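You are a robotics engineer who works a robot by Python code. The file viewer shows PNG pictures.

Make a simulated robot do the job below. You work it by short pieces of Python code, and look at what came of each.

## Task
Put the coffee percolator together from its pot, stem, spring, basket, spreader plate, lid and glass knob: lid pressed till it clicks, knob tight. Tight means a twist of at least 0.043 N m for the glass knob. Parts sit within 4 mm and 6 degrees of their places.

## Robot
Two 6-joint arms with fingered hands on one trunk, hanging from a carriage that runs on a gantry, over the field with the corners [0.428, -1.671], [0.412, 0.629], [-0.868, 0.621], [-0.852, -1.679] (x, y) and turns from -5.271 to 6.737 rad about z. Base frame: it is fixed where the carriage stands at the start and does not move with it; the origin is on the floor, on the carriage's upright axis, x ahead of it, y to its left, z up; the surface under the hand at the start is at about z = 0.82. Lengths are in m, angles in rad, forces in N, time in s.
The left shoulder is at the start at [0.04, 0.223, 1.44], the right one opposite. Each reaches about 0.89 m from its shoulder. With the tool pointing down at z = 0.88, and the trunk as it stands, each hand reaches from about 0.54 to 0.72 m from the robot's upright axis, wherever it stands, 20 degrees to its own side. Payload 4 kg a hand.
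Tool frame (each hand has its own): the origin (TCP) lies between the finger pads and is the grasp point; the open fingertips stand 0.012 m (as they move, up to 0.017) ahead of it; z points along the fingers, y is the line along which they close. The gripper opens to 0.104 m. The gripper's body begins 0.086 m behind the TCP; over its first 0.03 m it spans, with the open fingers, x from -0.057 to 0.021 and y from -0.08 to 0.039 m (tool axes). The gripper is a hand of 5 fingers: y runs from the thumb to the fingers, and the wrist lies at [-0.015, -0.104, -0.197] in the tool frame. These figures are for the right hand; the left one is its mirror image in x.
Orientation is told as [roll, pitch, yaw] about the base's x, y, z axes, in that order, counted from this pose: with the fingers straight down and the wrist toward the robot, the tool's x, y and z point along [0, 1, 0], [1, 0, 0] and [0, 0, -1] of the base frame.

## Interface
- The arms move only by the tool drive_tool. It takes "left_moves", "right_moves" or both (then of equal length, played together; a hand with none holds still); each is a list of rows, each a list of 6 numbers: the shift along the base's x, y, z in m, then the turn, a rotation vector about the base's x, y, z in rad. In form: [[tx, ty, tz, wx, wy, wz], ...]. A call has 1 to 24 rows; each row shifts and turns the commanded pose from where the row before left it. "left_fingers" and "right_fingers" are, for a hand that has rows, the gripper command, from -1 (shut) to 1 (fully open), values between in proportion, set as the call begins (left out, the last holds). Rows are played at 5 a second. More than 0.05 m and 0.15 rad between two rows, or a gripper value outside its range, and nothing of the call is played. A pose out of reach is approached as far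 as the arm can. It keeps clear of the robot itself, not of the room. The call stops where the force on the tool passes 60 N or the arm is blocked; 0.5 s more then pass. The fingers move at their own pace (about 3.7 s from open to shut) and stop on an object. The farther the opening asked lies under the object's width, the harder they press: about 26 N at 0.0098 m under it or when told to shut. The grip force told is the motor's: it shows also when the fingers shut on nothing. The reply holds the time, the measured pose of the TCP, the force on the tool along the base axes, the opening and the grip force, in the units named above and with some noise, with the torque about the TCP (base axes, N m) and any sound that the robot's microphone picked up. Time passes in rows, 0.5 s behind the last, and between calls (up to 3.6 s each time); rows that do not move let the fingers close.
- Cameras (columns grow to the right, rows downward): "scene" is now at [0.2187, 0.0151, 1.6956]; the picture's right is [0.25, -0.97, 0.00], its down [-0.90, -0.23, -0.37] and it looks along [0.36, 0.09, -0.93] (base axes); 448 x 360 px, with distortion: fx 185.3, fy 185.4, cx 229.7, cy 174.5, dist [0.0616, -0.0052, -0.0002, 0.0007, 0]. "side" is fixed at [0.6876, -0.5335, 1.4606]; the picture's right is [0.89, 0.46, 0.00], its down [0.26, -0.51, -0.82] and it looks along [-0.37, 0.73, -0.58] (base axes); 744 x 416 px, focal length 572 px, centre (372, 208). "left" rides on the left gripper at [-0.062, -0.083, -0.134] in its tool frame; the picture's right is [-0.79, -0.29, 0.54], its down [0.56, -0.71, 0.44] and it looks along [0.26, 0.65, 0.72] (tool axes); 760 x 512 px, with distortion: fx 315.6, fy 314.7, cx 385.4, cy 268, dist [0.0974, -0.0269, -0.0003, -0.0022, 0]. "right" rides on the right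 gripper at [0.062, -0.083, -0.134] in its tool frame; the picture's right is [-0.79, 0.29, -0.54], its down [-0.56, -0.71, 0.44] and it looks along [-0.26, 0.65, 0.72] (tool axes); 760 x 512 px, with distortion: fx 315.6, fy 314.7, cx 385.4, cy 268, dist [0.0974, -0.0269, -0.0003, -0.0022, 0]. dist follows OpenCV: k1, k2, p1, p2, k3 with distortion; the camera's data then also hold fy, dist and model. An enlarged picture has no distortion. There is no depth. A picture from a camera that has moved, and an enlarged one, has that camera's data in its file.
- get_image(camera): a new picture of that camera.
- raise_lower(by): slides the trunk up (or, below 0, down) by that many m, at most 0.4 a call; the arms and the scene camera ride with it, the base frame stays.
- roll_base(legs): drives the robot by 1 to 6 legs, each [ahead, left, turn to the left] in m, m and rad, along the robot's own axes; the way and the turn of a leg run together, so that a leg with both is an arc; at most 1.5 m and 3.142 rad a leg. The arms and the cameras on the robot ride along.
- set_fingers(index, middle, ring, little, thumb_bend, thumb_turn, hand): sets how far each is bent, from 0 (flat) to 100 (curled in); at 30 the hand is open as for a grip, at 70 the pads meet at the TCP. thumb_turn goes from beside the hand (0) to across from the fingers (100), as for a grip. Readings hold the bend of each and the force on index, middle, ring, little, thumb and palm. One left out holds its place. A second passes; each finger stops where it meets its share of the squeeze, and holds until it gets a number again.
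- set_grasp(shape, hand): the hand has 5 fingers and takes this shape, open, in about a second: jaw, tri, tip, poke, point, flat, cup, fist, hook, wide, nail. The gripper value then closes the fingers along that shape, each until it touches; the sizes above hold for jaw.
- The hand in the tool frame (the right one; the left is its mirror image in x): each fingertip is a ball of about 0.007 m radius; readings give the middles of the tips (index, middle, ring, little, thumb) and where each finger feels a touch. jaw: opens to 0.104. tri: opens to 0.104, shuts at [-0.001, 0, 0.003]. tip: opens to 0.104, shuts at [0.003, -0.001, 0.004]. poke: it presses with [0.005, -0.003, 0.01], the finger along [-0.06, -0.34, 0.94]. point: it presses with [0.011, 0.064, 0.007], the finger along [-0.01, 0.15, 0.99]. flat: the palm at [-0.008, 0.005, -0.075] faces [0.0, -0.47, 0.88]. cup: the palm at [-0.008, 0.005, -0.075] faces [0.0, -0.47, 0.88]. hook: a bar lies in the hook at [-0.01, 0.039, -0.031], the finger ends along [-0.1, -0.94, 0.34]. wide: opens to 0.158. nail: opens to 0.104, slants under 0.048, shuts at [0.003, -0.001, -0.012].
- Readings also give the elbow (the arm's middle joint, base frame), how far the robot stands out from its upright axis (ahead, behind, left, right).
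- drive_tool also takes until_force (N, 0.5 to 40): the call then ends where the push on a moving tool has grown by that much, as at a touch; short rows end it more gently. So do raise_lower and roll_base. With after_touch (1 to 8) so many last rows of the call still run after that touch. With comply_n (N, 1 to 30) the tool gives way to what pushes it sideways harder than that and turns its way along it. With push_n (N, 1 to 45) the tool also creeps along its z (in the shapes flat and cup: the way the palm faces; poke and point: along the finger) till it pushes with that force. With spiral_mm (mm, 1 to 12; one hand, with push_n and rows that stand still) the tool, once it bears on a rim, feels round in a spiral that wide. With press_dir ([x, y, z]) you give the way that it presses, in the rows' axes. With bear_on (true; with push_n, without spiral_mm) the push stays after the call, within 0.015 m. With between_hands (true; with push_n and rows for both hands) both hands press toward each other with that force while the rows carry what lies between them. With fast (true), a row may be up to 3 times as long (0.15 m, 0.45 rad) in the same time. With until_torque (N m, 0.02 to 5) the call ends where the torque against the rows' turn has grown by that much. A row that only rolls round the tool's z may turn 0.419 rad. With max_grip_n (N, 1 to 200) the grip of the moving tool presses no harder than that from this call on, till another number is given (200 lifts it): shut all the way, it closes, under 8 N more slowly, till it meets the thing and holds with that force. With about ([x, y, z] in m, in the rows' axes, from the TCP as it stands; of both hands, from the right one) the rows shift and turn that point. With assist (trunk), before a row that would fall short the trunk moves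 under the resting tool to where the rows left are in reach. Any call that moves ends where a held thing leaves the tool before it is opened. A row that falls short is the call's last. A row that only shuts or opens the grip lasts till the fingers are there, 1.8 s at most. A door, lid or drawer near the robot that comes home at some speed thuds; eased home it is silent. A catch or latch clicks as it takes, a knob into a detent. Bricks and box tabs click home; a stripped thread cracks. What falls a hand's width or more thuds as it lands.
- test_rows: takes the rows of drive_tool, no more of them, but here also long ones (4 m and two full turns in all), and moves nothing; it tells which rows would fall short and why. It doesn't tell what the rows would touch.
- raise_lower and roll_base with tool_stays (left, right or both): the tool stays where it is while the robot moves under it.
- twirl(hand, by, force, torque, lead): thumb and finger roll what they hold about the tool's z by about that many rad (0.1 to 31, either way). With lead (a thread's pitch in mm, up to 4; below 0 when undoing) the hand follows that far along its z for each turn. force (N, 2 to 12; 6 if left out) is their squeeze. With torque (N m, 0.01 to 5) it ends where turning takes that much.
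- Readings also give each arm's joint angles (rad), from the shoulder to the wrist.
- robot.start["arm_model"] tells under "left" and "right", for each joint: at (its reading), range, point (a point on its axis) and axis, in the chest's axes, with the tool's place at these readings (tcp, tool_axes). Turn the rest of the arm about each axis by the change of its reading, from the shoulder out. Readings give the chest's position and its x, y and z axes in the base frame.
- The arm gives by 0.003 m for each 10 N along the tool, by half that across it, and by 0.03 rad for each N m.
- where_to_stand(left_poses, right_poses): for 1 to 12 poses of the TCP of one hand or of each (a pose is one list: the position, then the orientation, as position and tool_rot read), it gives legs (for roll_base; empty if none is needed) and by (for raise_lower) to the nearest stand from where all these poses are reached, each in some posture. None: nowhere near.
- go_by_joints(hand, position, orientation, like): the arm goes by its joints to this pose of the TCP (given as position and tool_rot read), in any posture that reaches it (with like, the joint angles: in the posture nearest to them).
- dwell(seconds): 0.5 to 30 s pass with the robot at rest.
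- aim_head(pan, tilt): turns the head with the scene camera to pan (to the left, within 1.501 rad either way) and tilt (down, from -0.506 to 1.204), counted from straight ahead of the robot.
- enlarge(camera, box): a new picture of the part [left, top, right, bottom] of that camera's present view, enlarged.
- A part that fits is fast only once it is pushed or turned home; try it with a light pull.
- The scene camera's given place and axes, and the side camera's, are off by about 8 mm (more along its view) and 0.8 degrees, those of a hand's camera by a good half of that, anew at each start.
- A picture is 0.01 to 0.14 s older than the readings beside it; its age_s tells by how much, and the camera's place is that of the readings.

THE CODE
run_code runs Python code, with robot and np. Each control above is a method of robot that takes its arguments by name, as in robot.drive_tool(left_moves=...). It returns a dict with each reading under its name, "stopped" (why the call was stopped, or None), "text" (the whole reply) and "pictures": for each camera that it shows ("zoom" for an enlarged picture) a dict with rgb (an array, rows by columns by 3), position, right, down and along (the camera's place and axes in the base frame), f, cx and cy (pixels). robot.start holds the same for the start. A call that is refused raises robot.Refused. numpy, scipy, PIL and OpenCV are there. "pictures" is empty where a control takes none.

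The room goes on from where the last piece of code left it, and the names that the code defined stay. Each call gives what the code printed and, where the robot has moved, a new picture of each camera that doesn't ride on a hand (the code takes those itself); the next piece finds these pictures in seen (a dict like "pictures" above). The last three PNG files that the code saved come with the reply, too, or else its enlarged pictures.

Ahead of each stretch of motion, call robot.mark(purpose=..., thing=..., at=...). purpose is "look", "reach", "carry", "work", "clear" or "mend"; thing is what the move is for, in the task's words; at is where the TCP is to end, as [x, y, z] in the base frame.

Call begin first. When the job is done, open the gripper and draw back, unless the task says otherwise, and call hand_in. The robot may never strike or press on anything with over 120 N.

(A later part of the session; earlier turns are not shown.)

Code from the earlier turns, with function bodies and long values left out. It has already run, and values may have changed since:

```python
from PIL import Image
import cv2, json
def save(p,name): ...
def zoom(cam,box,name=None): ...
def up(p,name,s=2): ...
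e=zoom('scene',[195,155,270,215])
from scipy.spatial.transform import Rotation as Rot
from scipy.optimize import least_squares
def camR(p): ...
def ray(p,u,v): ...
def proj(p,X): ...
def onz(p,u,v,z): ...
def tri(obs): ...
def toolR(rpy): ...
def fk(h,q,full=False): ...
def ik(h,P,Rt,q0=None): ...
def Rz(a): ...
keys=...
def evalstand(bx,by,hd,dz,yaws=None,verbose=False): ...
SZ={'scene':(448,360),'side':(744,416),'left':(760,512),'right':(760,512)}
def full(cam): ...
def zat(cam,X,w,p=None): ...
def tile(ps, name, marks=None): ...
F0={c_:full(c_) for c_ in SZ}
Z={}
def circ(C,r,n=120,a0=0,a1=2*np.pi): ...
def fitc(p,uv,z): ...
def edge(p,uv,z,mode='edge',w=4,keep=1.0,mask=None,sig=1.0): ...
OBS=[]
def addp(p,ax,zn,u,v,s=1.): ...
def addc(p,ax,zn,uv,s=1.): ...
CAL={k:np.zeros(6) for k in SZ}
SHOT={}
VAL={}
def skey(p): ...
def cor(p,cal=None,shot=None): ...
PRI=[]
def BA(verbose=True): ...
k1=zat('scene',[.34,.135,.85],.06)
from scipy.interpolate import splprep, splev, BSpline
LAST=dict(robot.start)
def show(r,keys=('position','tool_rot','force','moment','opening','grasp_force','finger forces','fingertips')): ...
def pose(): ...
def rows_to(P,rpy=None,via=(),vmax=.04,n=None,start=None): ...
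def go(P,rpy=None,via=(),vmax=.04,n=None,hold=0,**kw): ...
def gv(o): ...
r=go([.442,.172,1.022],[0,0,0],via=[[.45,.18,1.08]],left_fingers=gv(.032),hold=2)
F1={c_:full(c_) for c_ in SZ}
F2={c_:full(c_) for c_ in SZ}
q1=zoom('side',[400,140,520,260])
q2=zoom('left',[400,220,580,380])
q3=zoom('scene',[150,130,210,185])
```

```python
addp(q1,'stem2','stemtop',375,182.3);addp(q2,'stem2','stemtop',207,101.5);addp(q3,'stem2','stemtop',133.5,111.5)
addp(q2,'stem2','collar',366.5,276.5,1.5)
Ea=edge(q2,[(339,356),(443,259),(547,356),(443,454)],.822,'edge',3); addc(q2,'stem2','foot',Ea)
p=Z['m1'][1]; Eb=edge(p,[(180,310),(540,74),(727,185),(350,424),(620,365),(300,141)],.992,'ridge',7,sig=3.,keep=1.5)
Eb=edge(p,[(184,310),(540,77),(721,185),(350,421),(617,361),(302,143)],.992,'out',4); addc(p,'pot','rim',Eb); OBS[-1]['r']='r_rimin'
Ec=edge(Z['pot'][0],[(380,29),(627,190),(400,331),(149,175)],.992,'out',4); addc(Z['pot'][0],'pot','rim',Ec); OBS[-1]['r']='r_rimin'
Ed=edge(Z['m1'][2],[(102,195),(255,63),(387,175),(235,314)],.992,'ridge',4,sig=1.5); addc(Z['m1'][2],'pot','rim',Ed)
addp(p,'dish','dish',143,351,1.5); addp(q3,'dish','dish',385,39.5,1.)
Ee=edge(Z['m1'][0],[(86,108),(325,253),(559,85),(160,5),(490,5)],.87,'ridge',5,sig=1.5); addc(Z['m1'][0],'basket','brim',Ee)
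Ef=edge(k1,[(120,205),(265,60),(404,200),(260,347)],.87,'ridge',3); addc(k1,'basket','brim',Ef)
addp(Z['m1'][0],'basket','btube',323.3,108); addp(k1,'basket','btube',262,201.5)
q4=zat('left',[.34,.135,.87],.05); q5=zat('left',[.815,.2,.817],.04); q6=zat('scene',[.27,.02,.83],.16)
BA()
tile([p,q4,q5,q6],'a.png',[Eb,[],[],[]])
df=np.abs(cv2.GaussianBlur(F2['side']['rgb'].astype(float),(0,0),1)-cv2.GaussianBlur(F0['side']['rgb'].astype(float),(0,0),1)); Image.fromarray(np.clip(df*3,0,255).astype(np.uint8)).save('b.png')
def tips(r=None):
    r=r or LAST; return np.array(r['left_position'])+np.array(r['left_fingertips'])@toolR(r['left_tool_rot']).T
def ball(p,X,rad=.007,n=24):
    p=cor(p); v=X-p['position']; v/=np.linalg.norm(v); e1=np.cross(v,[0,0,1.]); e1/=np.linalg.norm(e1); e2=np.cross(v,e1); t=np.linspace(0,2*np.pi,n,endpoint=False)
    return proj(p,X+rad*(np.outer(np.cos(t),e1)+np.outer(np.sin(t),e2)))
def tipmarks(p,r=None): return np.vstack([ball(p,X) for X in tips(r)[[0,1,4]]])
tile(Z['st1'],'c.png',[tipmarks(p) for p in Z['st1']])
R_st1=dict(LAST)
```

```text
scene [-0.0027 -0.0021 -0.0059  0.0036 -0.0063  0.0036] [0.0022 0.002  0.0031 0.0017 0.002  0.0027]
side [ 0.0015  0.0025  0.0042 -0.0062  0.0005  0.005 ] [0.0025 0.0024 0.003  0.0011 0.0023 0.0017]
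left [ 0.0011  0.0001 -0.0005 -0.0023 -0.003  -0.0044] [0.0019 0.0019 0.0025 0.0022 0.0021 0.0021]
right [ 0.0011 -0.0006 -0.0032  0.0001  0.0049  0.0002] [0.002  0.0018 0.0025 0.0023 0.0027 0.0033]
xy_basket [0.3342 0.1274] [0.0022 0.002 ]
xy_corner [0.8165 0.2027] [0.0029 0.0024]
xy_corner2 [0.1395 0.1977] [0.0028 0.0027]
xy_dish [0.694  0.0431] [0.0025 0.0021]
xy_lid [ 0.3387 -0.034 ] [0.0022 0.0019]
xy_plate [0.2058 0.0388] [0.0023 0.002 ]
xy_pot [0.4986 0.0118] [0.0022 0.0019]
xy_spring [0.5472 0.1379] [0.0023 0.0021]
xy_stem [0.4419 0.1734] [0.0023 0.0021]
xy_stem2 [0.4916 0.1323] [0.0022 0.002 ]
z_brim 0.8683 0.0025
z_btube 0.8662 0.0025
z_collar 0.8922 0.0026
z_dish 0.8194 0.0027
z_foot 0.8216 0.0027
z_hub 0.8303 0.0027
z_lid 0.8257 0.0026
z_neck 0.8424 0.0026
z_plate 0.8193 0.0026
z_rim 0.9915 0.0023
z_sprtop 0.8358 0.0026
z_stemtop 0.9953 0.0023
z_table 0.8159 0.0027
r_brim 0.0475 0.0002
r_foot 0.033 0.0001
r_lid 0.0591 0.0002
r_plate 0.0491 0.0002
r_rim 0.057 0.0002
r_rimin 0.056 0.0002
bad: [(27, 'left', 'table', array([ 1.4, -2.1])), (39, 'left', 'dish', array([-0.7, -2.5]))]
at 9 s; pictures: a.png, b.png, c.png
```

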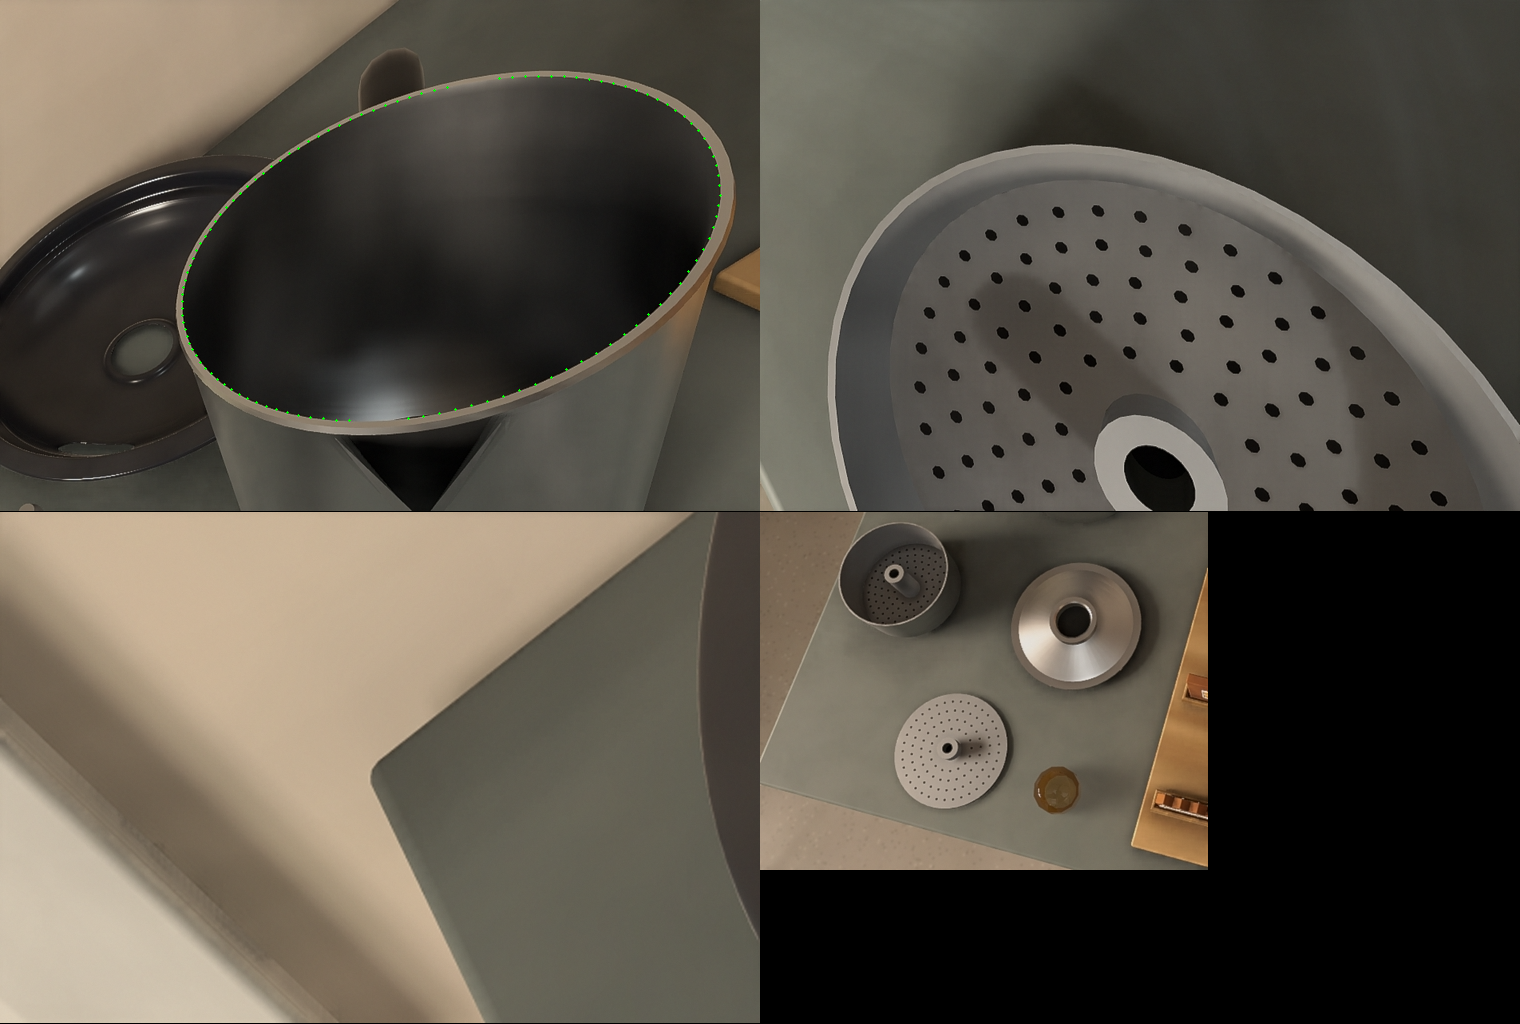

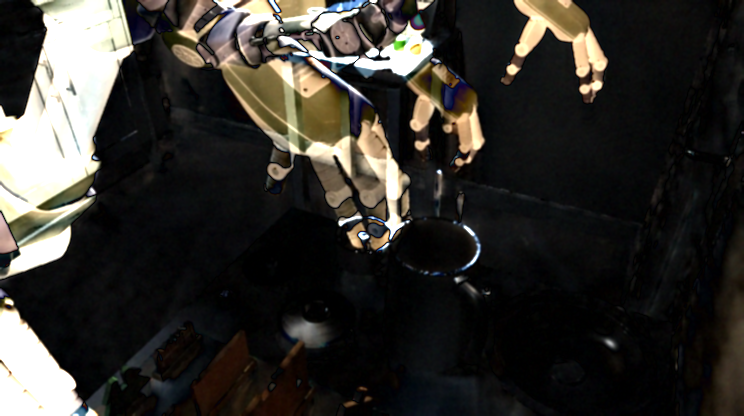

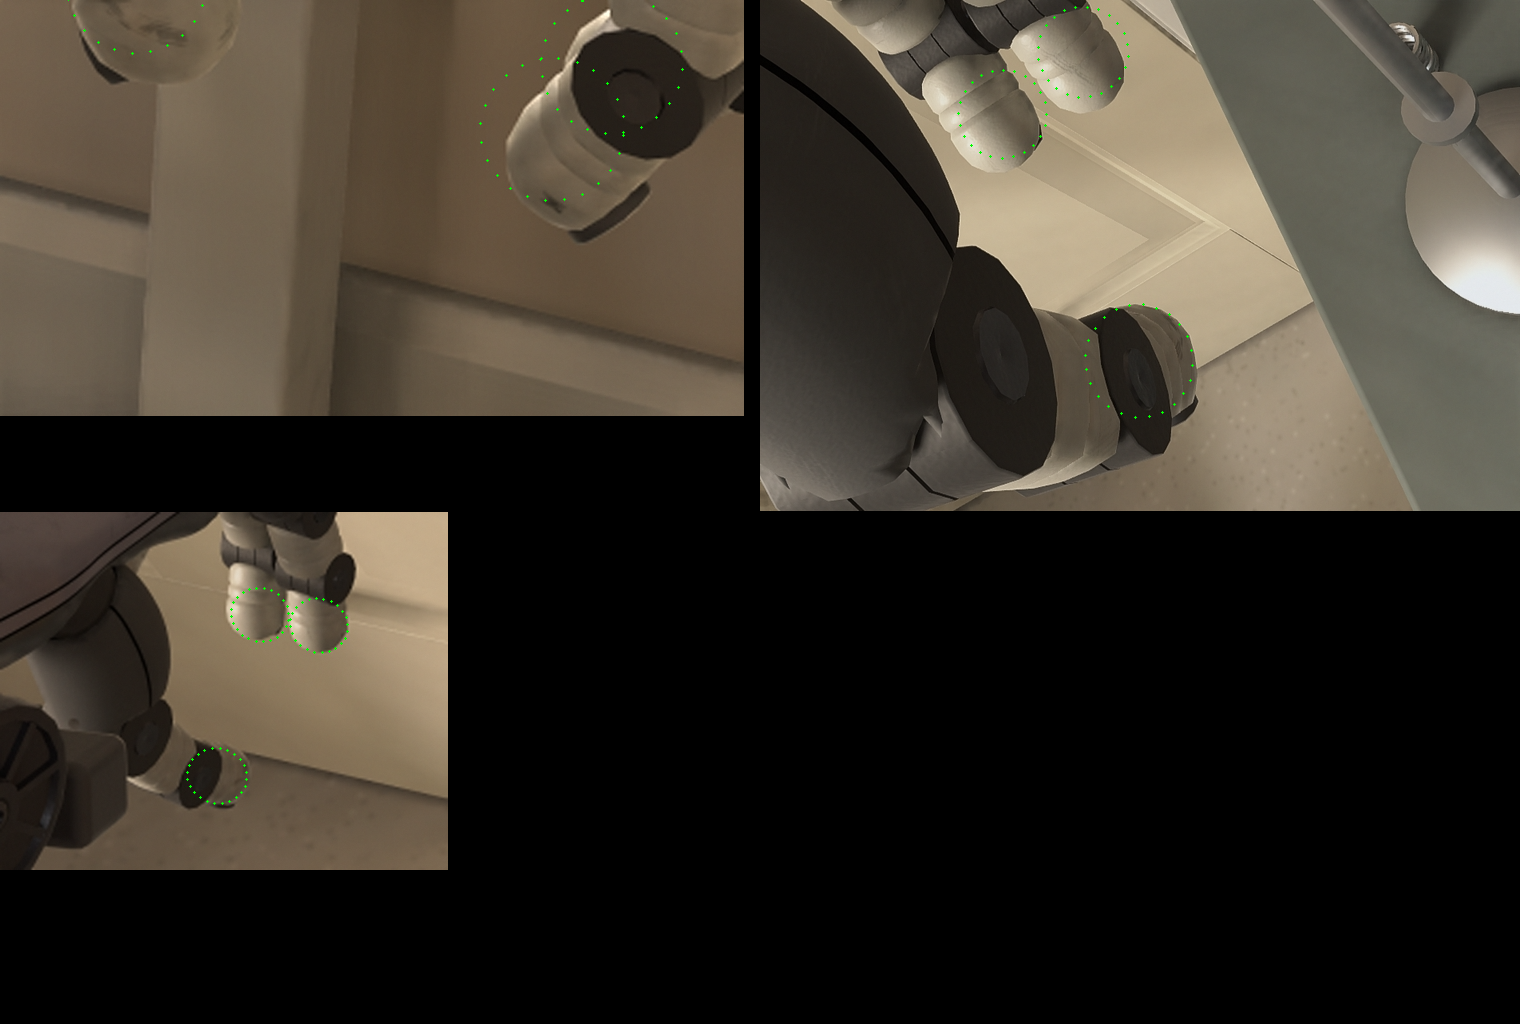

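```python
def addtip(name,X,obs,sd=.0007):
    X=np.array(X); VAL['xy_'+name]=X[:2].copy(); VAL['z_'+name]=X[2]
    for p,u,v,s in obs: addp(p,name,name,u,v,s)
    PRI.append(lambda cal,v,X=X,name=name:(np.r_[v['xy_'+name],v['z_'+name]]-X)/sd)
T=tips(R_st1); S_,L_,C_=Z['st1']
addtip('ti',T[0],[(S_,575,160,4),(L_,320,69,2),(C_,319,112,1.5)])
addtip('tm',T[1],[(L_,238,129,2),(C_,253.5,101,1.5)])
addtip('tt',T[4],[(S_,158,4,6),(L_,380,362,4),(C_,220,264,2.5)])
addp(q4,'basket','btube',400,479,2)
addp(q5,'corner','table',372,263,4)
addp(q6,'basket','btube',134,61.5,.7);addp(q6,'plate','hub',187,236,.7);addp(q6,'lid','neck',313.3,108.5,.7)
BA()
```

```text
scene [-0.0008 -0.0016 -0.0089  0.0032 -0.0063  0.0031] [0.0014 0.0012 0.0025 0.0016 0.0018 0.0024]
side [-0.0004  0.0003  0.0019 -0.0064 -0.0003  0.0053] [0.0019 0.0011 0.0028 0.0011 0.002  0.0016]
left [ 0.0014 -0.0015 -0.004  -0.0006 -0.0015 -0.0025] [0.0007 0.0007 0.001  0.002  0.0019 0.0021]
right [ 0.0039  0.     -0.0059 -0.0001  0.0052 -0.001 ] [0.0015 0.001  0.0013 0.0022 0.0026 0.0032]
xy_basket [0.3326 0.1246] [0.0006 0.0007]
xy_corner [0.8143 0.2002] [0.0015 0.0011]
xy_corner2 [0.1379 0.195 ] [0.0018 0.0018]
xy_dish [0.6919 0.0405] [0.001  0.0009]
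xy_lid [ 0.3371 -0.0366] [0.0008 0.0009]
xy_plate [0.2044 0.036 ] [0.001  0.0009]
xy_pot [0.4969 0.0093] [0.0006 0.0007]
xy_spring [0.5453 0.1352] [0.0006 0.0007]
xy_stem [0.4402 0.1706] [0.0005 0.0006]
xy_stem2 [0.4908 0.1297] [0.0006 0.0006]
xy_ti [0.4663 0.1629] [0.0005 0.0005]
xy_tm [0.4659 0.1809] [0.0005 0.0006]
xy_tt [0.4186 0.17  ] [0.0005 0.0006]
z_brim 0.8719 0.0009
z_btube 0.8699 0.0009
z_collar 0.8957 0.0012
z_dish 0.8231 0.0011
z_foot 0.8252 0.0012
z_hub 0.8341 0.0011
z_lid 0.8295 0.001
z_neck 0.846 0.0011
z_plate 0.8231 0.0011
z_rim 0.995 0.0007
z_sprtop 0.8394 0.001
z_stemtop 0.9986 0.0007
z_table 0.8189 0.0012
z_ti 1.0194 0.0006
z_tm 1.0188 0.0006
z_tt 1.0203 0.0006
r_brim 0.0474 0.0002
r_foot 0.033 0.0001
r_lid 0.059 0.0002
r_plate 0.0491 0.0002
r_rim 0.057 0.0002
r_rimin 0.0559 0.0002
bad: [(16, 'left', 'collar', array([2. , 1.7])), (31, 'side', 'stemtop', array([2.7, 2.4]))]
at 9 s; pictures: none, as the robot has not moved
```

```python
robot.mark(purpose='reach',thing='stem',at=[.4912,.1287,.988])
r=go([.4912,.1287,.988],[0,0,0],via=[[.487,.132,1.028],[.4912,.1287,1.018]],vmax=.02,hold=1)
F2={c_:full(c_) for c_ in SZ}
Z['st2']=[zat(c_,[.491,.13,.99],.035,F2[c_]) for c_ in ('side','left','scene')]
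tile(Z['st2']+[F2['left']],'a.png',[np.r_[tipmarks(p),proj(cor(p),[.4908,.1297,.9986])] for p in Z['st2']]+[[]])
```

```text
t 11.1 stopped: None | position=[0.4914, 0.1286, 0.9865] tool_rot=[-0.003, -0.001, 0.0] force=[-0.4, -0.3, -0.3] moment=[0.0, 0.02, -0.01] opening=0.032 grasp_force=0.1 finger forces=[0.1, 0.0, 0.0, 0.0, 0.1, 0.0] fingertips=[[-0.0078, 0.0231, 0.0034], [0.0096, 0.0231, 0.0051], [0.0263, -0.0065, -0.055], [0.0423, -0.01, -0.0624], [0.0002, -0.0245, 0.0034]]
   > left joints allow a turn about the tool's z of: [1.745, -2.618]
at 11 s; pictures: scene, side, a.png
```

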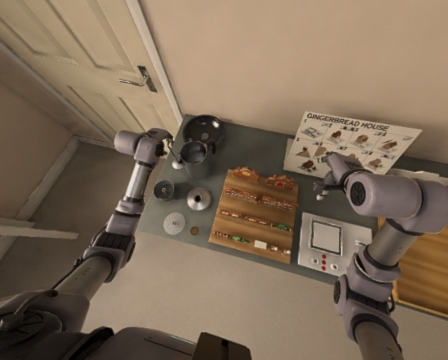

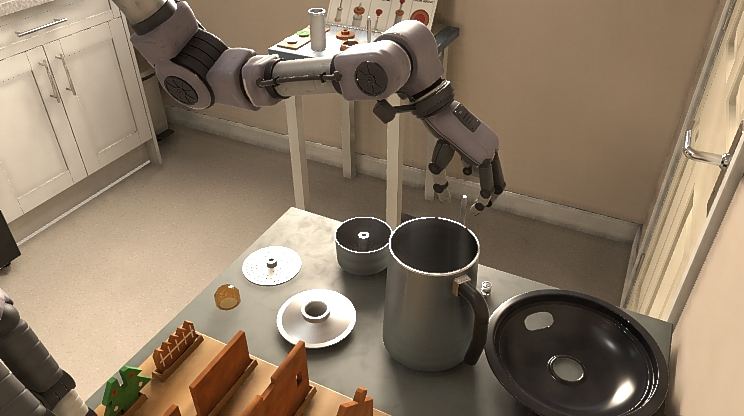

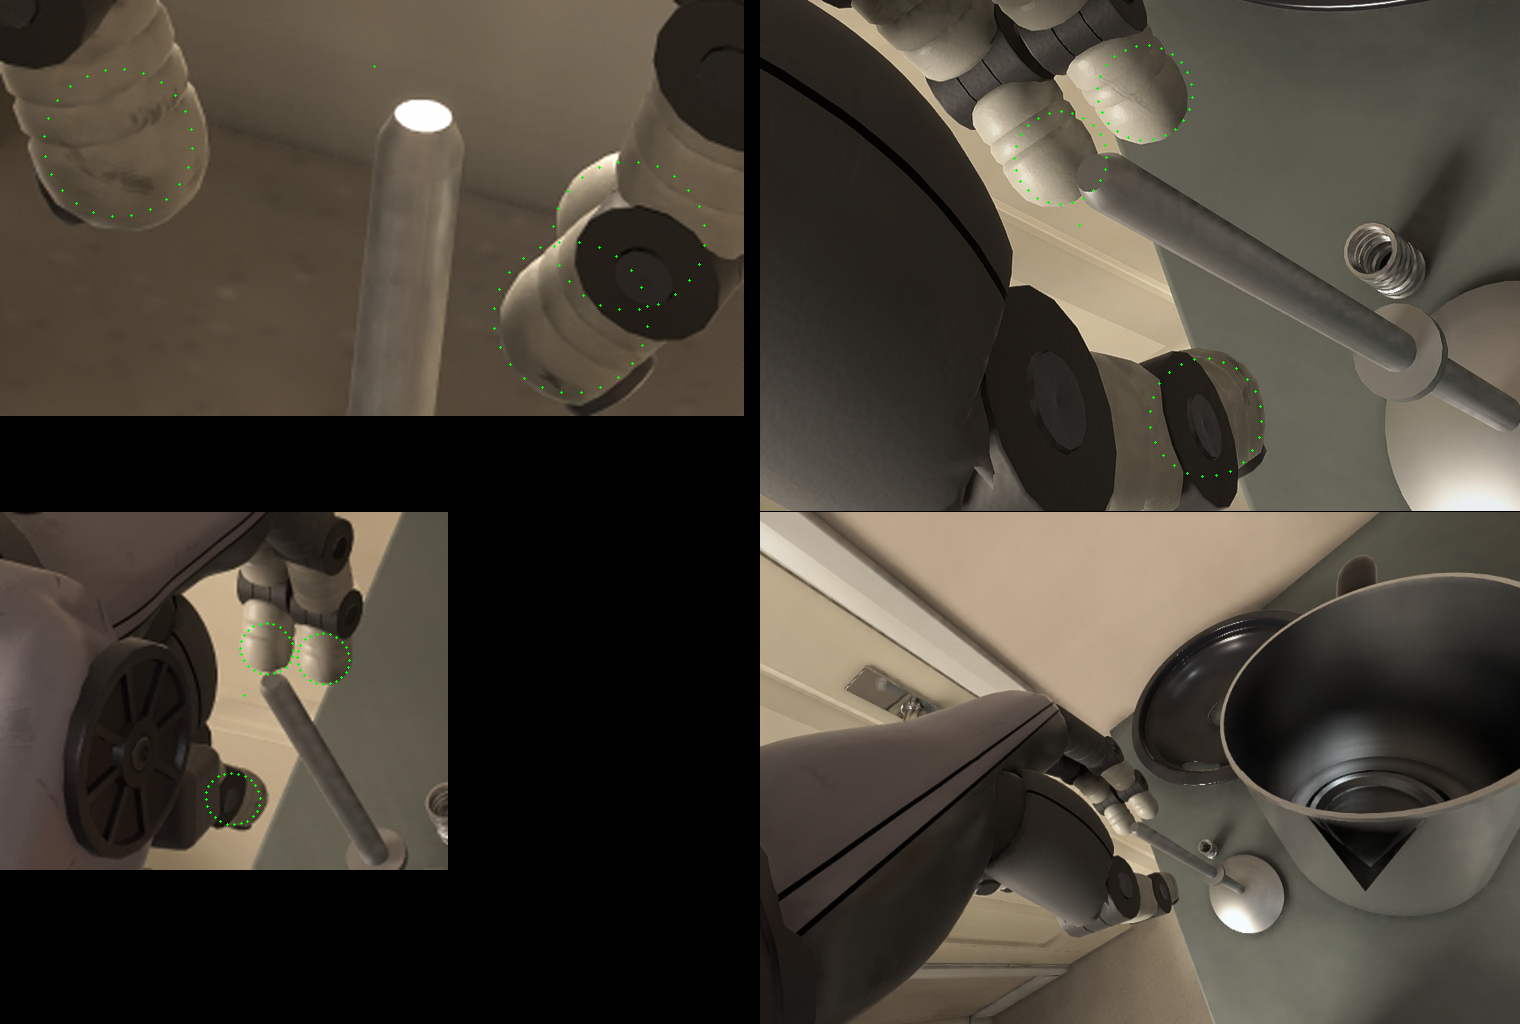

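```python
S_,L_,C_=Z['st2']
print([p['age_s'] for p in Z['st2']])
print(tri([(cor(S_),423,115.5),(cor(L_),330,173),(cor(C_),268.5,173.5)]))
print(onz(cor(L_),638,354,.8957))
ps=[zat('side',[.497,.124,.99],.035,F2['side']) for i in range(5)]
for p in ps:
    m=(p['rgb'].min(2)>245); yy,xx=np.nonzero(m); print(p['age_s'],xx.mean(),yy.mean())
w1=zat('left',[.497,.01,.9],.06); w2=zat('left',[.497,.124,.83],.045); w3=zat('left',[.497,.009,.995],.075)
tile([w1,w2,w3],'a.png')
```

```text
[0.039, 0.023, 0.033]
(array([0.4969, 0.1259, 0.9972]), [0.0001, 0.0009, 0.0009])
[0.496  0.1259 0.8957]
0.039 298.93560814529445 186.1260319207485
0.039 298.75027502750277 186.23157315731572
0.039 298.72952171522815 186.35953820780648
0.039 298.73774104683196 186.2534435261708
0.039 298.6780407264722 186.28893780957623
at 11 s; pictures: a.png
```

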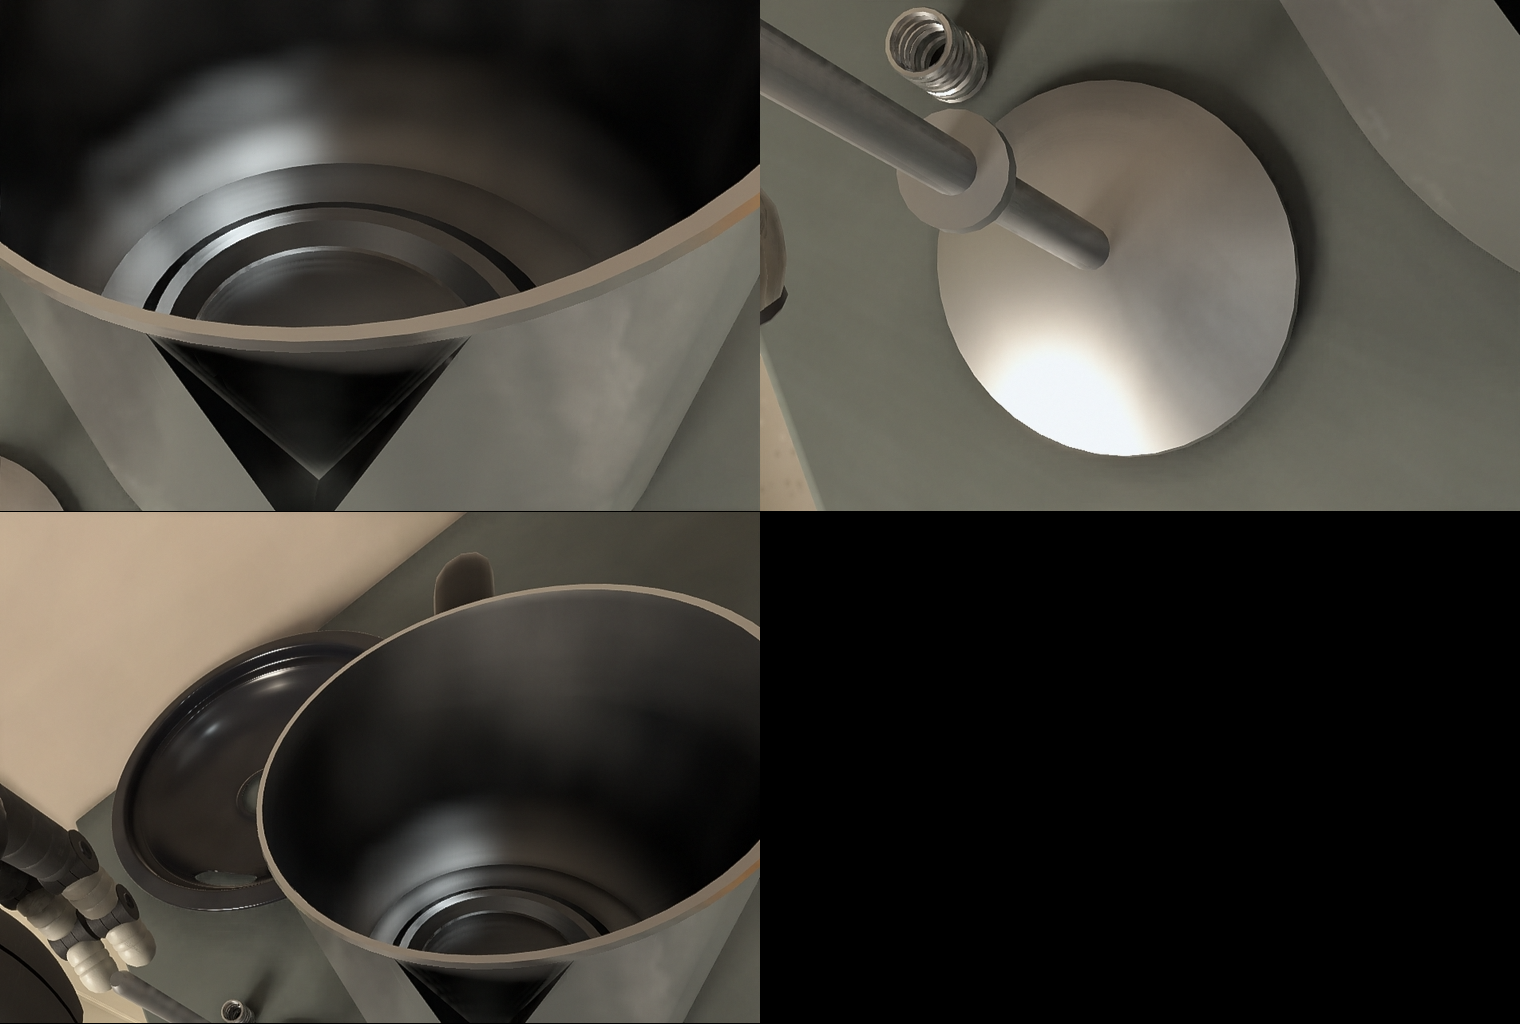

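```python
OBS[:]=[o for o in OBS if o['ax']!='stem2']
addp(S_,'stem3','stemtop',423,115.5,1.5);addp(L_,'stem3','stemtop',330,173,1.5);addp(C_,'stem3','stemtop',268.5,173.5)
Ea=edge(w2,[(177,262),(350,80),(536,275),(365,455)],.825,'edge',3); addc(w2,'stem3','foot',Ea)
addp(w2,'stem3','collar',192.5,171,1.5)
addp(w2,'spring','sprtop',158.5,41,1.); addp(L_,'spring','sprtop',610.5,250,1.)
Eb=edge(w3,[(262,300),(590,77),(720,103),(480,442),(680,395),(300,385)],.995,'out',4); addc(w3,'pot','rim',Eb); OBS[-1]['r']='r_rimin'
T=tips()
addtip('ti2',T[0],[(S_,574,326,4),(C_,323.5,147,1.5)])
addtip('tt2',T[4],[(S_,124,146,5),(C_,238,287,2.5)])
BA()
print('spout',tri([(cor(e),474/2,434/2),(cor(q1),170,252),(cor(F2['left']),605,378)]))
def XY(n): return VAL['xy_'+n]
def onaxis(p,uv,xy,z0=.83):
    pc=cor(p); f=lambda x:np.array([np.linalg.norm(onz(pc,u,v,x[0])[:2]-xy)-x[1] for u,v in uv])
    s=least_squares(f,[z0,.03]); return s.x,np.abs(s.fun).max()
print('well outer',onaxis(w1,[(155,310),(335,207),(520,288)],XY('pot')))
print('well inner',onaxis(w1,[(170,313),(335,221),(500,293)],XY('pot')))
print('well 3',onaxis(w1,[(197,318),(335,246),(472,300)],XY('pot')))
print('floor',onaxis(w1,[(103,290),(335,163),(540,228)],XY('pot')))
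```

```text
scene [-0.0014 -0.0016 -0.0079  0.0033 -0.0063  0.0032] [0.0014 0.0011 0.0022 0.0015 0.0017 0.0022]
side [-0.0007 -0.0004  0.0032 -0.007   0.      0.0053] [0.0017 0.001  0.0024 0.0011 0.0019 0.0015]
left [ 0.0022 -0.0012 -0.0039  0.0004 -0.0036 -0.0011] [0.0006 0.0006 0.0008 0.0017 0.0017 0.0018]
right [ 0.0031  0.0001 -0.0058 -0.0002  0.0051 -0.0006] [0.0014 0.001  0.0013 0.0022 0.0026 0.0032]
xy_basket [0.3324 0.125 ] [0.0005 0.0006]
xy_corner [0.8136 0.2005] [0.0012 0.001 ]
xy_corner2 [0.138  0.1952] [0.0017 0.0017]
xy_dish [0.6914 0.041 ] [0.0008 0.0007]
xy_lid [ 0.3369 -0.0361] [0.0007 0.0008]
xy_plate [0.2043 0.0365] [0.0009 0.0008]
xy_pot [0.4965 0.0098] [0.0005 0.0006]
xy_spring [0.5449 0.1356] [0.0005 0.0005]
xy_stem [0.4402 0.1712] [0.0004 0.0005]
xy_stem3 [0.4969 0.1255] [0.0004 0.0005]
xy_ti [0.466  0.1631] [0.0004 0.0005]
xy_ti2 [0.5148 0.1209] [0.0005 0.0005]
xy_tm [0.4656 0.181 ] [0.0005 0.0005]
xy_tt [0.4184 0.1701] [0.0005 0.0005]
xy_tt2 [0.4674 0.1284] [0.0005 0.0006]
z_brim 0.8719 0.0007
z_btube 0.8698 0.0007
z_collar 0.8945 0.0008
z_dish 0.8231 0.0009
z_foot 0.8236 0.0009
z_hub 0.8341 0.0009
z_lid 0.8296 0.0008
z_neck 0.8461 0.0009
z_plate 0.8231 0.0008
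z_rim 0.995 0.0005
z_sprtop 0.8391 0.0008
z_stemtop 0.9977 0.0005
z_table 0.8192 0.001
z_ti 1.0195 0.0005
z_ti2 0.983 0.0005
z_tm 1.0188 0.0006
z_tt 1.0203 0.0005
z_tt2 0.9833 0.0005
r_brim 0.0474 0.0001
r_foot 0.033 0.0001
r_lid 0.059 0.0002
r_plate 0.049 0.0002
r_rim 0.0569 0.0002
r_rimin 0.0558 0.0002
bad: []
spout (array([0.4298, 0.056 , 0.9925]), [0.0002, 0.0003, 0.0003])
well outer (array([0.8303, 0.0446]), np.float64(0.0002160170141048967))
well inner (array([0.8289, 0.0409]), np.float64(0.00024709726719594066))
well 3 (array([0.8228, 0.0358]), np.float64(0.001011119942784848))
floor (array([0.8257, 0.0613]), np.float64(0.0013385573334937714))
at 11 s; pictures: none, as the robot has not moved
```

```python
robot.mark(purpose='reach',thing='stem',at=[.4972,.1246,.9865])
r=go([.4972,.1246,.9865],n=2,left_fingers=gv(.02))
r=show(robot.drive_tool(left_moves=[[0]*6],left_fingers=-1,max_grip_n=7))
Z['st3']=[zat(c_,[.497,.125,.98],.04) for c_ in ('side','left','scene')]
tile(Z['st3'],'a.png')
```

```text
t 12.0 stopped: None | position=[0.4984, 0.1253, 0.9881] tool_rot=[-0.002, -0.001, 0.0] force=[0.4, -0.4, -0.2] moment=[-0.03, -0.01, 0.0] opening=0.0213 grasp_force=0.9 finger forces=[0.1, 0.0, 0.1, 0.0, 0.0, 0.1] fingertips=[[-0.0066, 0.0157, 0.0039], [0.01, 0.0163, 0.0028], [0.0252, -0.0072, -0.0554], [0.0425, -0.0085, -0.0628], [-0.0005, -0.0161, 0.0019]]
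   > left joints allow a turn about the tool's z of: [1.745, -2.443]
t 13.5 stopped: None | position=[0.4984, 0.1252, 0.988] tool_rot=[-0.002, -0.001, 0.0] force=[0.4, 0.0, -0.4] moment=[-0.01, -0.03, 0.02] opening=0.0005 grasp_force=6.8 finger forces=[3.5, 2.1, 0.0, 0.1, 4.2, 0.0] fingertips=[[-0.0053, 0.0073, 0.0038], [0.0099, 0.0034, 0.0031], [0.0265, -0.0069, -0.0586], [0.0419, -0.0106, -0.065], [-0.0007, -0.0075, 0.0023]]
   > left_mean force: [-0.08, 0.02, 0.31]
   > left_touch: [[-0.0015, 0.0056, 0.0043], [0.0029, 0.003, 0.0032], -, -, [0.001, -0.0015, 0.002]]
   > right_mean force: [0.33, -0.05, -0.16]
   > left joints allow a turn about the tool's z of: [1.745, -2.443]
at 13 s; pictures: scene, side, a.png
```

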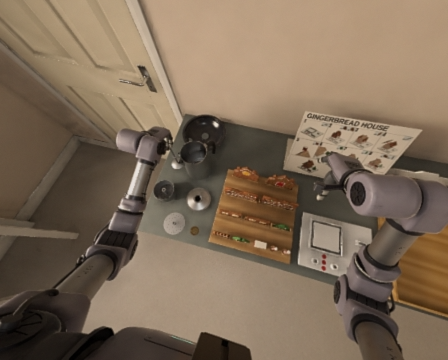

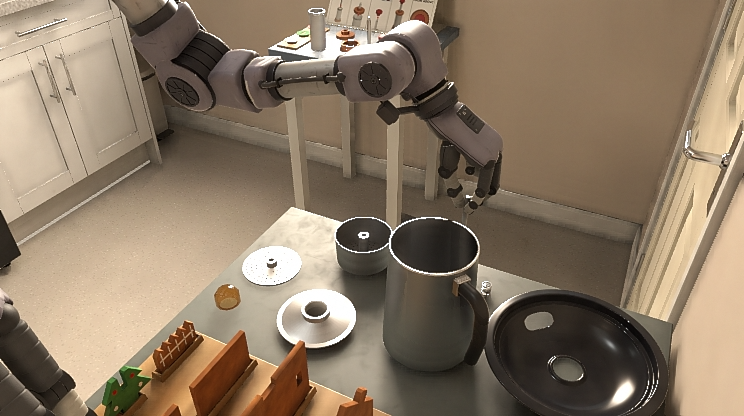

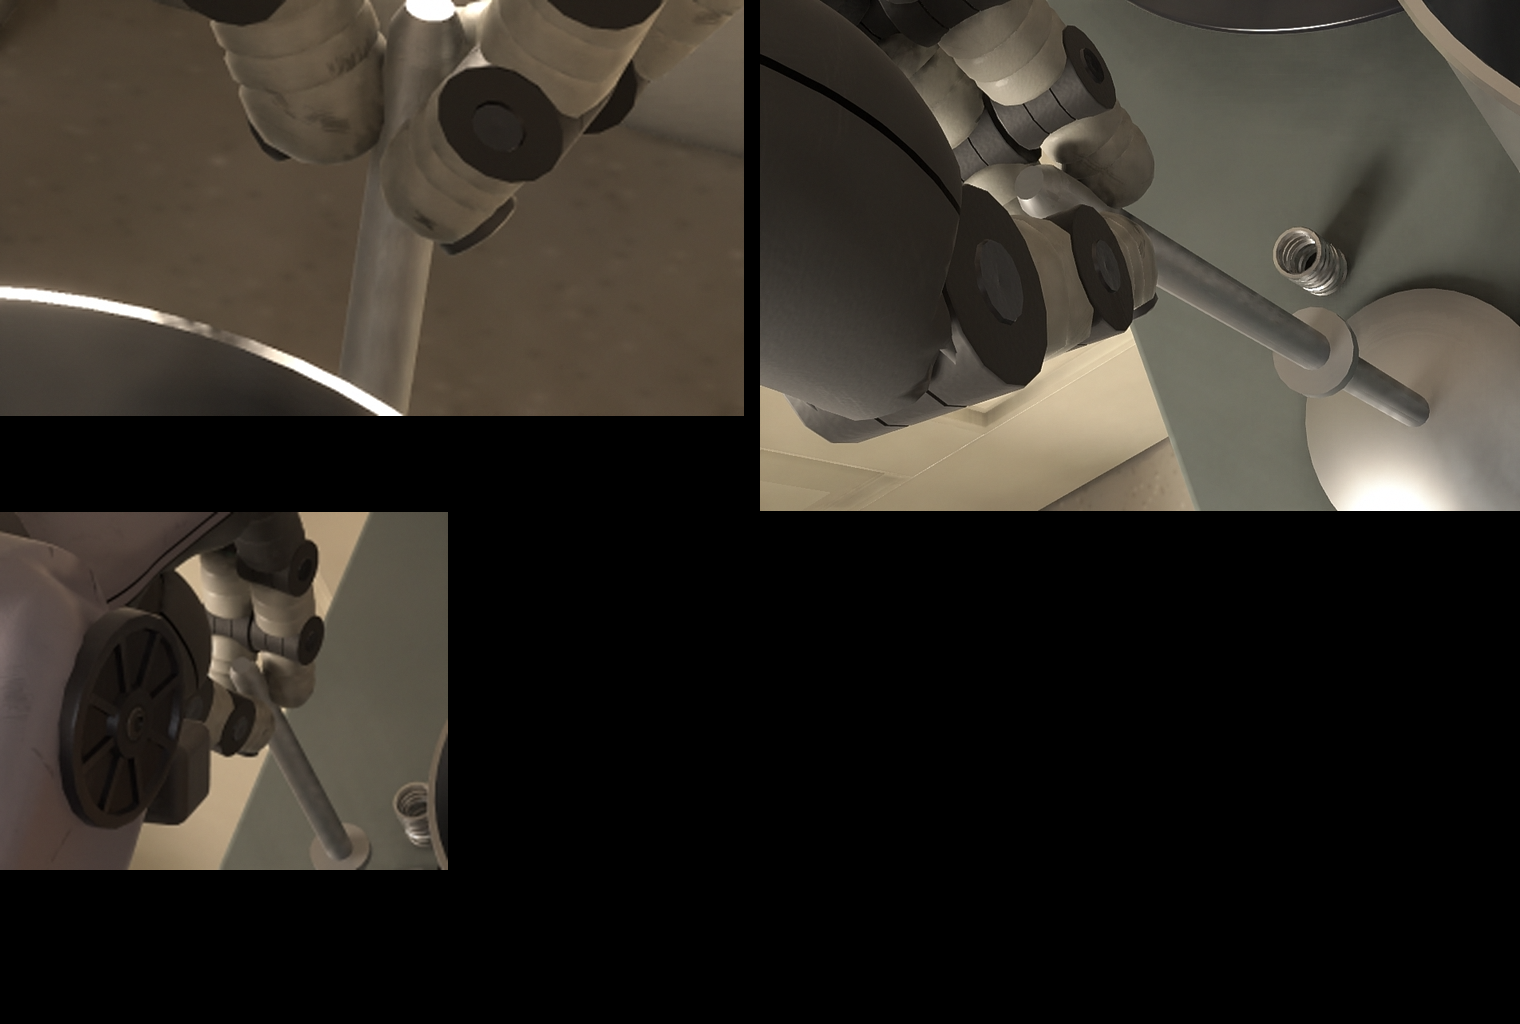

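```python
robot.mark(purpose='carry',thing='stem',at=[.496,.009,.992])
rows=rows_to([.496,.009,1.175],[0,0,0],via=[[.498,.127,1.12],[.498,.127,1.193],[.496,.03,1.193]],vmax=.026)
print(len(rows),robot.test_rows(left_moves=rows)['text'])
```

```text
18 every row is in reach
left fingertips at the last pose, as now bent (base frame): [[0.503, 0.004, 1.17], [0.498, 0.02, 1.171], [0.488, 0.035, 1.233], [0.485, 0.051, 1.239], [0.488, 0.01, 1.172]]
at 13 s; pictures: scene, side
```

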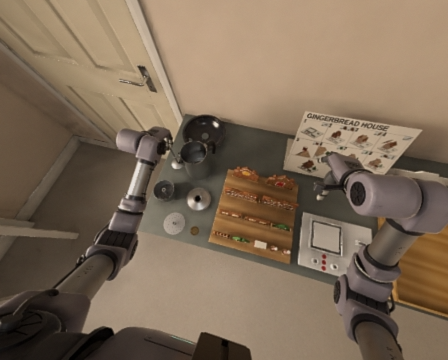

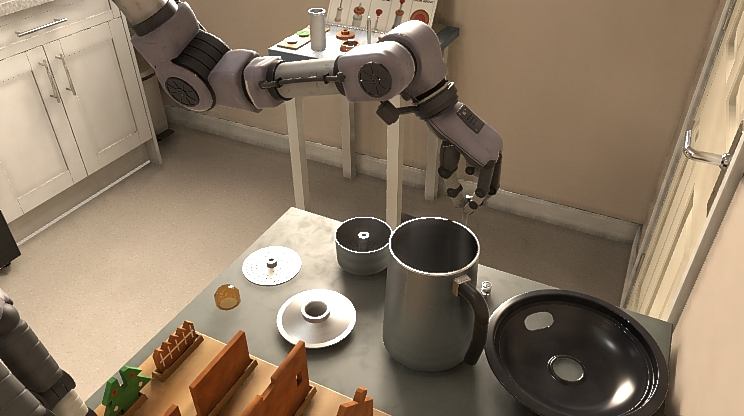

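```python
r=show(robot.drive_tool(left_moves=rows))
Z['st4']=[zat(c_,[.4965,.01,1.01],.075) for c_ in ('side','left','scene')]+[zat('side',[.4965,.01,1.13],.11)]
tile(Z['st4'],'a.png')
```

```text
t 17.6 stopped: None | position=[0.4951, 0.0103, 1.1731] tool_rot=[0.007, 0.006, 0.0] force=[0.0, -0.1, -0.8] moment=[-0.02, 0.01, 0.03] opening=0.0 grasp_force=7.2 finger forces=[4.9, 2.5, 0.0, 0.0, 5.0, 0.0] fingertips=[[-0.0054, 0.0073, 0.0041], [0.01, 0.0029, 0.0035], [0.0271, -0.0035, -0.0651], [0.0423, -0.0074, -0.0708], [0.0001, -0.0084, 0.0018]]
   > left_touch: [[-0.0018, 0.0039, 0.0036], [0.0059, 0.0028, 0.0041], -, -, [0.0005, -0.0015, 0.0028]]
   > left joints allow a turn about the tool's z of: [1.222, -1.571]
at 18 s; pictures: scene, side, a.png
```

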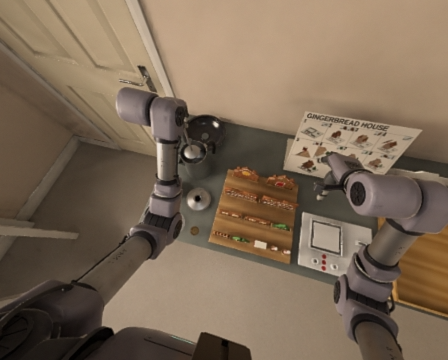

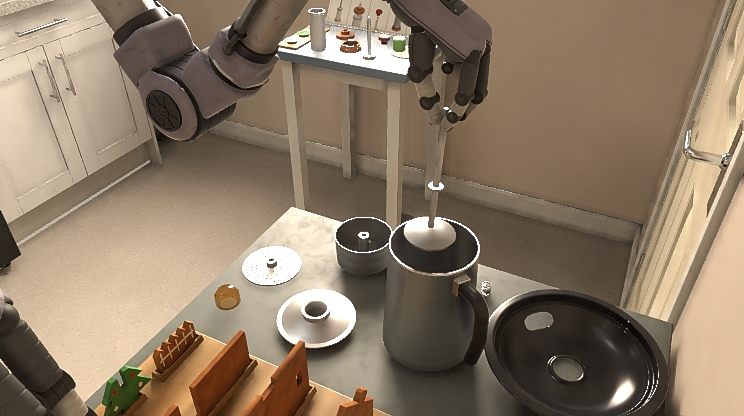

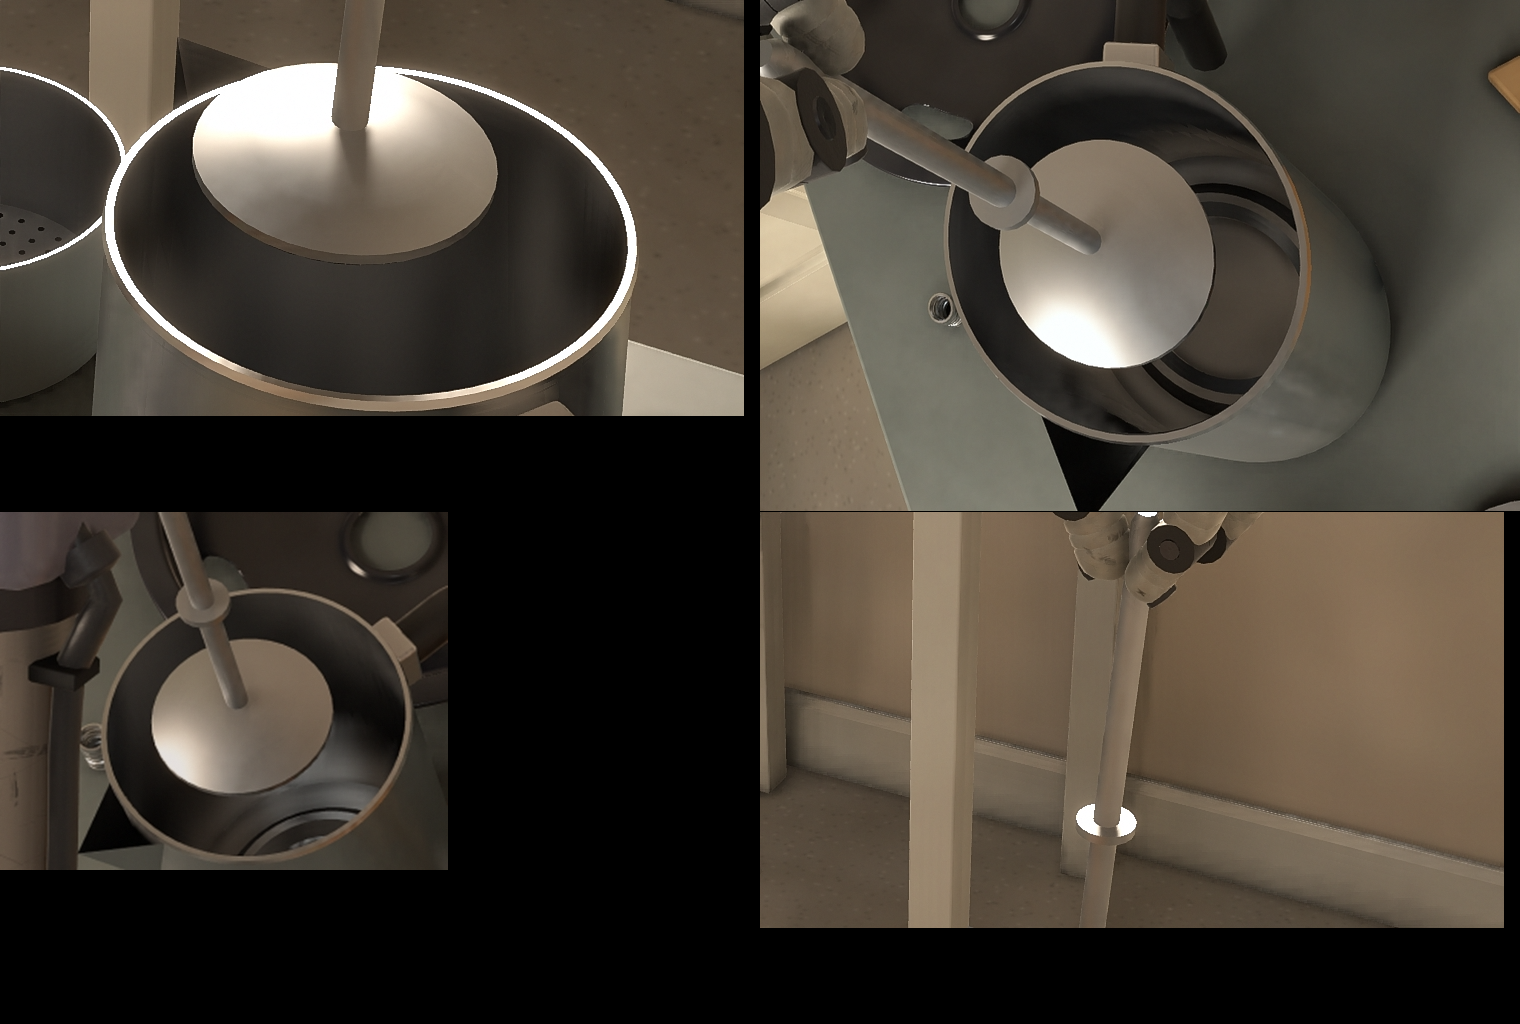

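```python
S_,L_,C_,S2_=Z['st4']
for k,zv in (('f4',1.008),('c4',1.08)): VAL['z_'+k]=zv
addc(S_,'f4','f4',edge(S_,[(194,150),(497,170),(362,255),(240,220),(455,230)],1.008,'in',3,mask=lambda u,v:v>100)); OBS[-1]['r']='r_foot'
addc(L_,'f4','f4',edge(L_,[(240,255),(343,140),(454,260),(352,367)],1.008,'in',3)); OBS[-1]['r']='r_foot'
addc(C_,'f4','f4',edge(C_,[(152,210),(255,127),(332,200),(232,281)],1.008,'in',3)); OBS[-1]['r']='r_foot'
addc(L_,'pot','rim',edge(L_,[(189,245),(355,67),(540,255),(375,435)],.995,'out',3)); OBS[-1]['r']='r_rimin'
addc(S_,'pot','rim',edge(S_,[(114,215),(627,245),(385,395),(200,340),(560,130)],.995,'out',3)); OBS[-1]['r']='r_rimin'
addc(C_,'pot','rim',edge(C_,[(108,225),(275,81),(406,200),(240,344)],.995,'out',3)); OBS[-1]['r']='r_rimin'
addp(S2_,'c4','c4',346,309);addp(L_,'c4','c4',241.5,192.5,1.5);addp(C_,'c4','c4',203,89,1.5)
addp(L_,'spring','sprtop',181,307,1.)
BA(False)
for k in ('xy_pot','z_rim','xy_f4','z_f4','xy_c4','z_c4','xy_spring','z_sprtop','z_table'): print(k,VAL[k])
print(CAL['left'],SHOT[skey(L_)])
for nm,uv in (('ring1',[(438,193),(490,205),(538,243),(385,360),(420,391),(470,404)]),('ring2',[(447,214),(495,228),(538,270),(412,350),(450,375),(500,377)]),('ring3',[(450,221),(490,232),(535,278),(418,347),(455,370),(497,374)])):
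    print(nm,onaxis(L_,uv,XY('pot')))
w=zat('left',[.4965,.01,.825],.06); save(w,'a.png')
```

```text
bad: [(55, 'scene', 'stemtop', array([ 0.9, -4. ])), (65, 'side', 'f4', np.float64(6.7))]
xy_pot [0.4967 0.0095]
z_rim 0.9949674547578458
xy_f4 [0.4903 0.01  ]
z_f4 1.0103285916701839
xy_c4 [0.4934 0.0101]
z_c4 1.0827223670380344
xy_spring [0.5452 0.1354]
z_sprtop 0.8395405589961562
z_table 0.8195454363245951
[ 0.0024 -0.0013 -0.0041  0.0009 -0.0046 -0.0012] [ 0.0001  0.      0.0003 -0.0003 -0.0001  0.0003]
ring1 (array([0.8424, 0.0428]), np.float64(0.0017582373719222041))
ring2 (array([0.8273, 0.0344]), np.float64(0.0008064762451050547))
ring3 (array([0.8228, 0.032 ]), np.float64(0.0008136584158402876))
at 18 s; pictures: a.png
```

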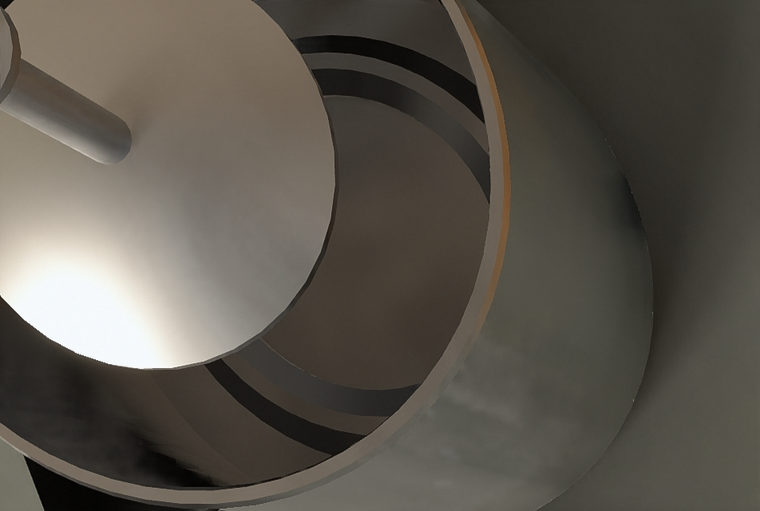

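```python
P,R=pose(); foot_t=R.T@(np.r_[VAL['xy_f4'],VAL['z_f4']]-P); col_t=R.T@(np.r_[VAL['xy_c4'],VAL['z_c4']]-P); print(foot_t,col_t)
OBS[:]=[o for o in OBS if o['ax'] not in('f4',)]
rpy=[.010,-.036,0]; tgt=np.r_[XY('pot'),.8236+.003+.014]-toolR(rpy)@foot_t; print(tgt)
robot.mark(purpose='carry',thing='stem',at=(tgt-[0,0,.014]).tolist())
r=go(tgt,rpy,vmax=.025,hold=1)
Z['st5']=[zat('side',[.4965,.01,.99],.075),zat('left',[.4965,.01,.87],.06),zat('scene',[.4965,.01,.97],.075),zat('left',[.4965,.01,.995],.065)]
mk=lambda p:proj(cor(p),np.r_[circ(np.r_[XY('pot'),.8406],.033,60),circ(np.r_[XY('pot'),.9125],.009,20),circ(np.r_[XY('pot'),.995],VAL['r_rimin'],60)])
tile(Z['st5'],'a.png',[mk(p) for p in Z['st5']])
```

```text
[-0.0014 -0.0038  0.1628] [-0.0008 -0.0012  0.0904]
[0.4946 0.0093 1.0034]
t 20.3 stopped: None | position=[0.4937, 0.0096, 1.0028] tool_rot=[0.013, -0.04, -0.001] force=[0.5, 0.0, -0.4] moment=[-0.01, 0.0, 0.0] opening=0.0 grasp_force=6.9 finger forces=[4.9, 2.5, 0.0, 0.1, 4.9, 0.1] fingertips=[[-0.0054, 0.0073, 0.0041], [0.01, 0.0029, 0.0035], [0.0271, -0.0035, -0.0651], [0.0423, -0.0074, -0.0708], [0.0001, -0.0084, 0.0018]]
   > left_touch: [[-0.0021, 0.0041, 0.0042], [0.0051, 0.0028, 0.0039], -, -, [0.0007, -0.0022, 0.0028]]
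   > left joints allow a turn about the tool's z of: [1.92, -0.698]
at 20 s; pictures: scene, side, a.png
```

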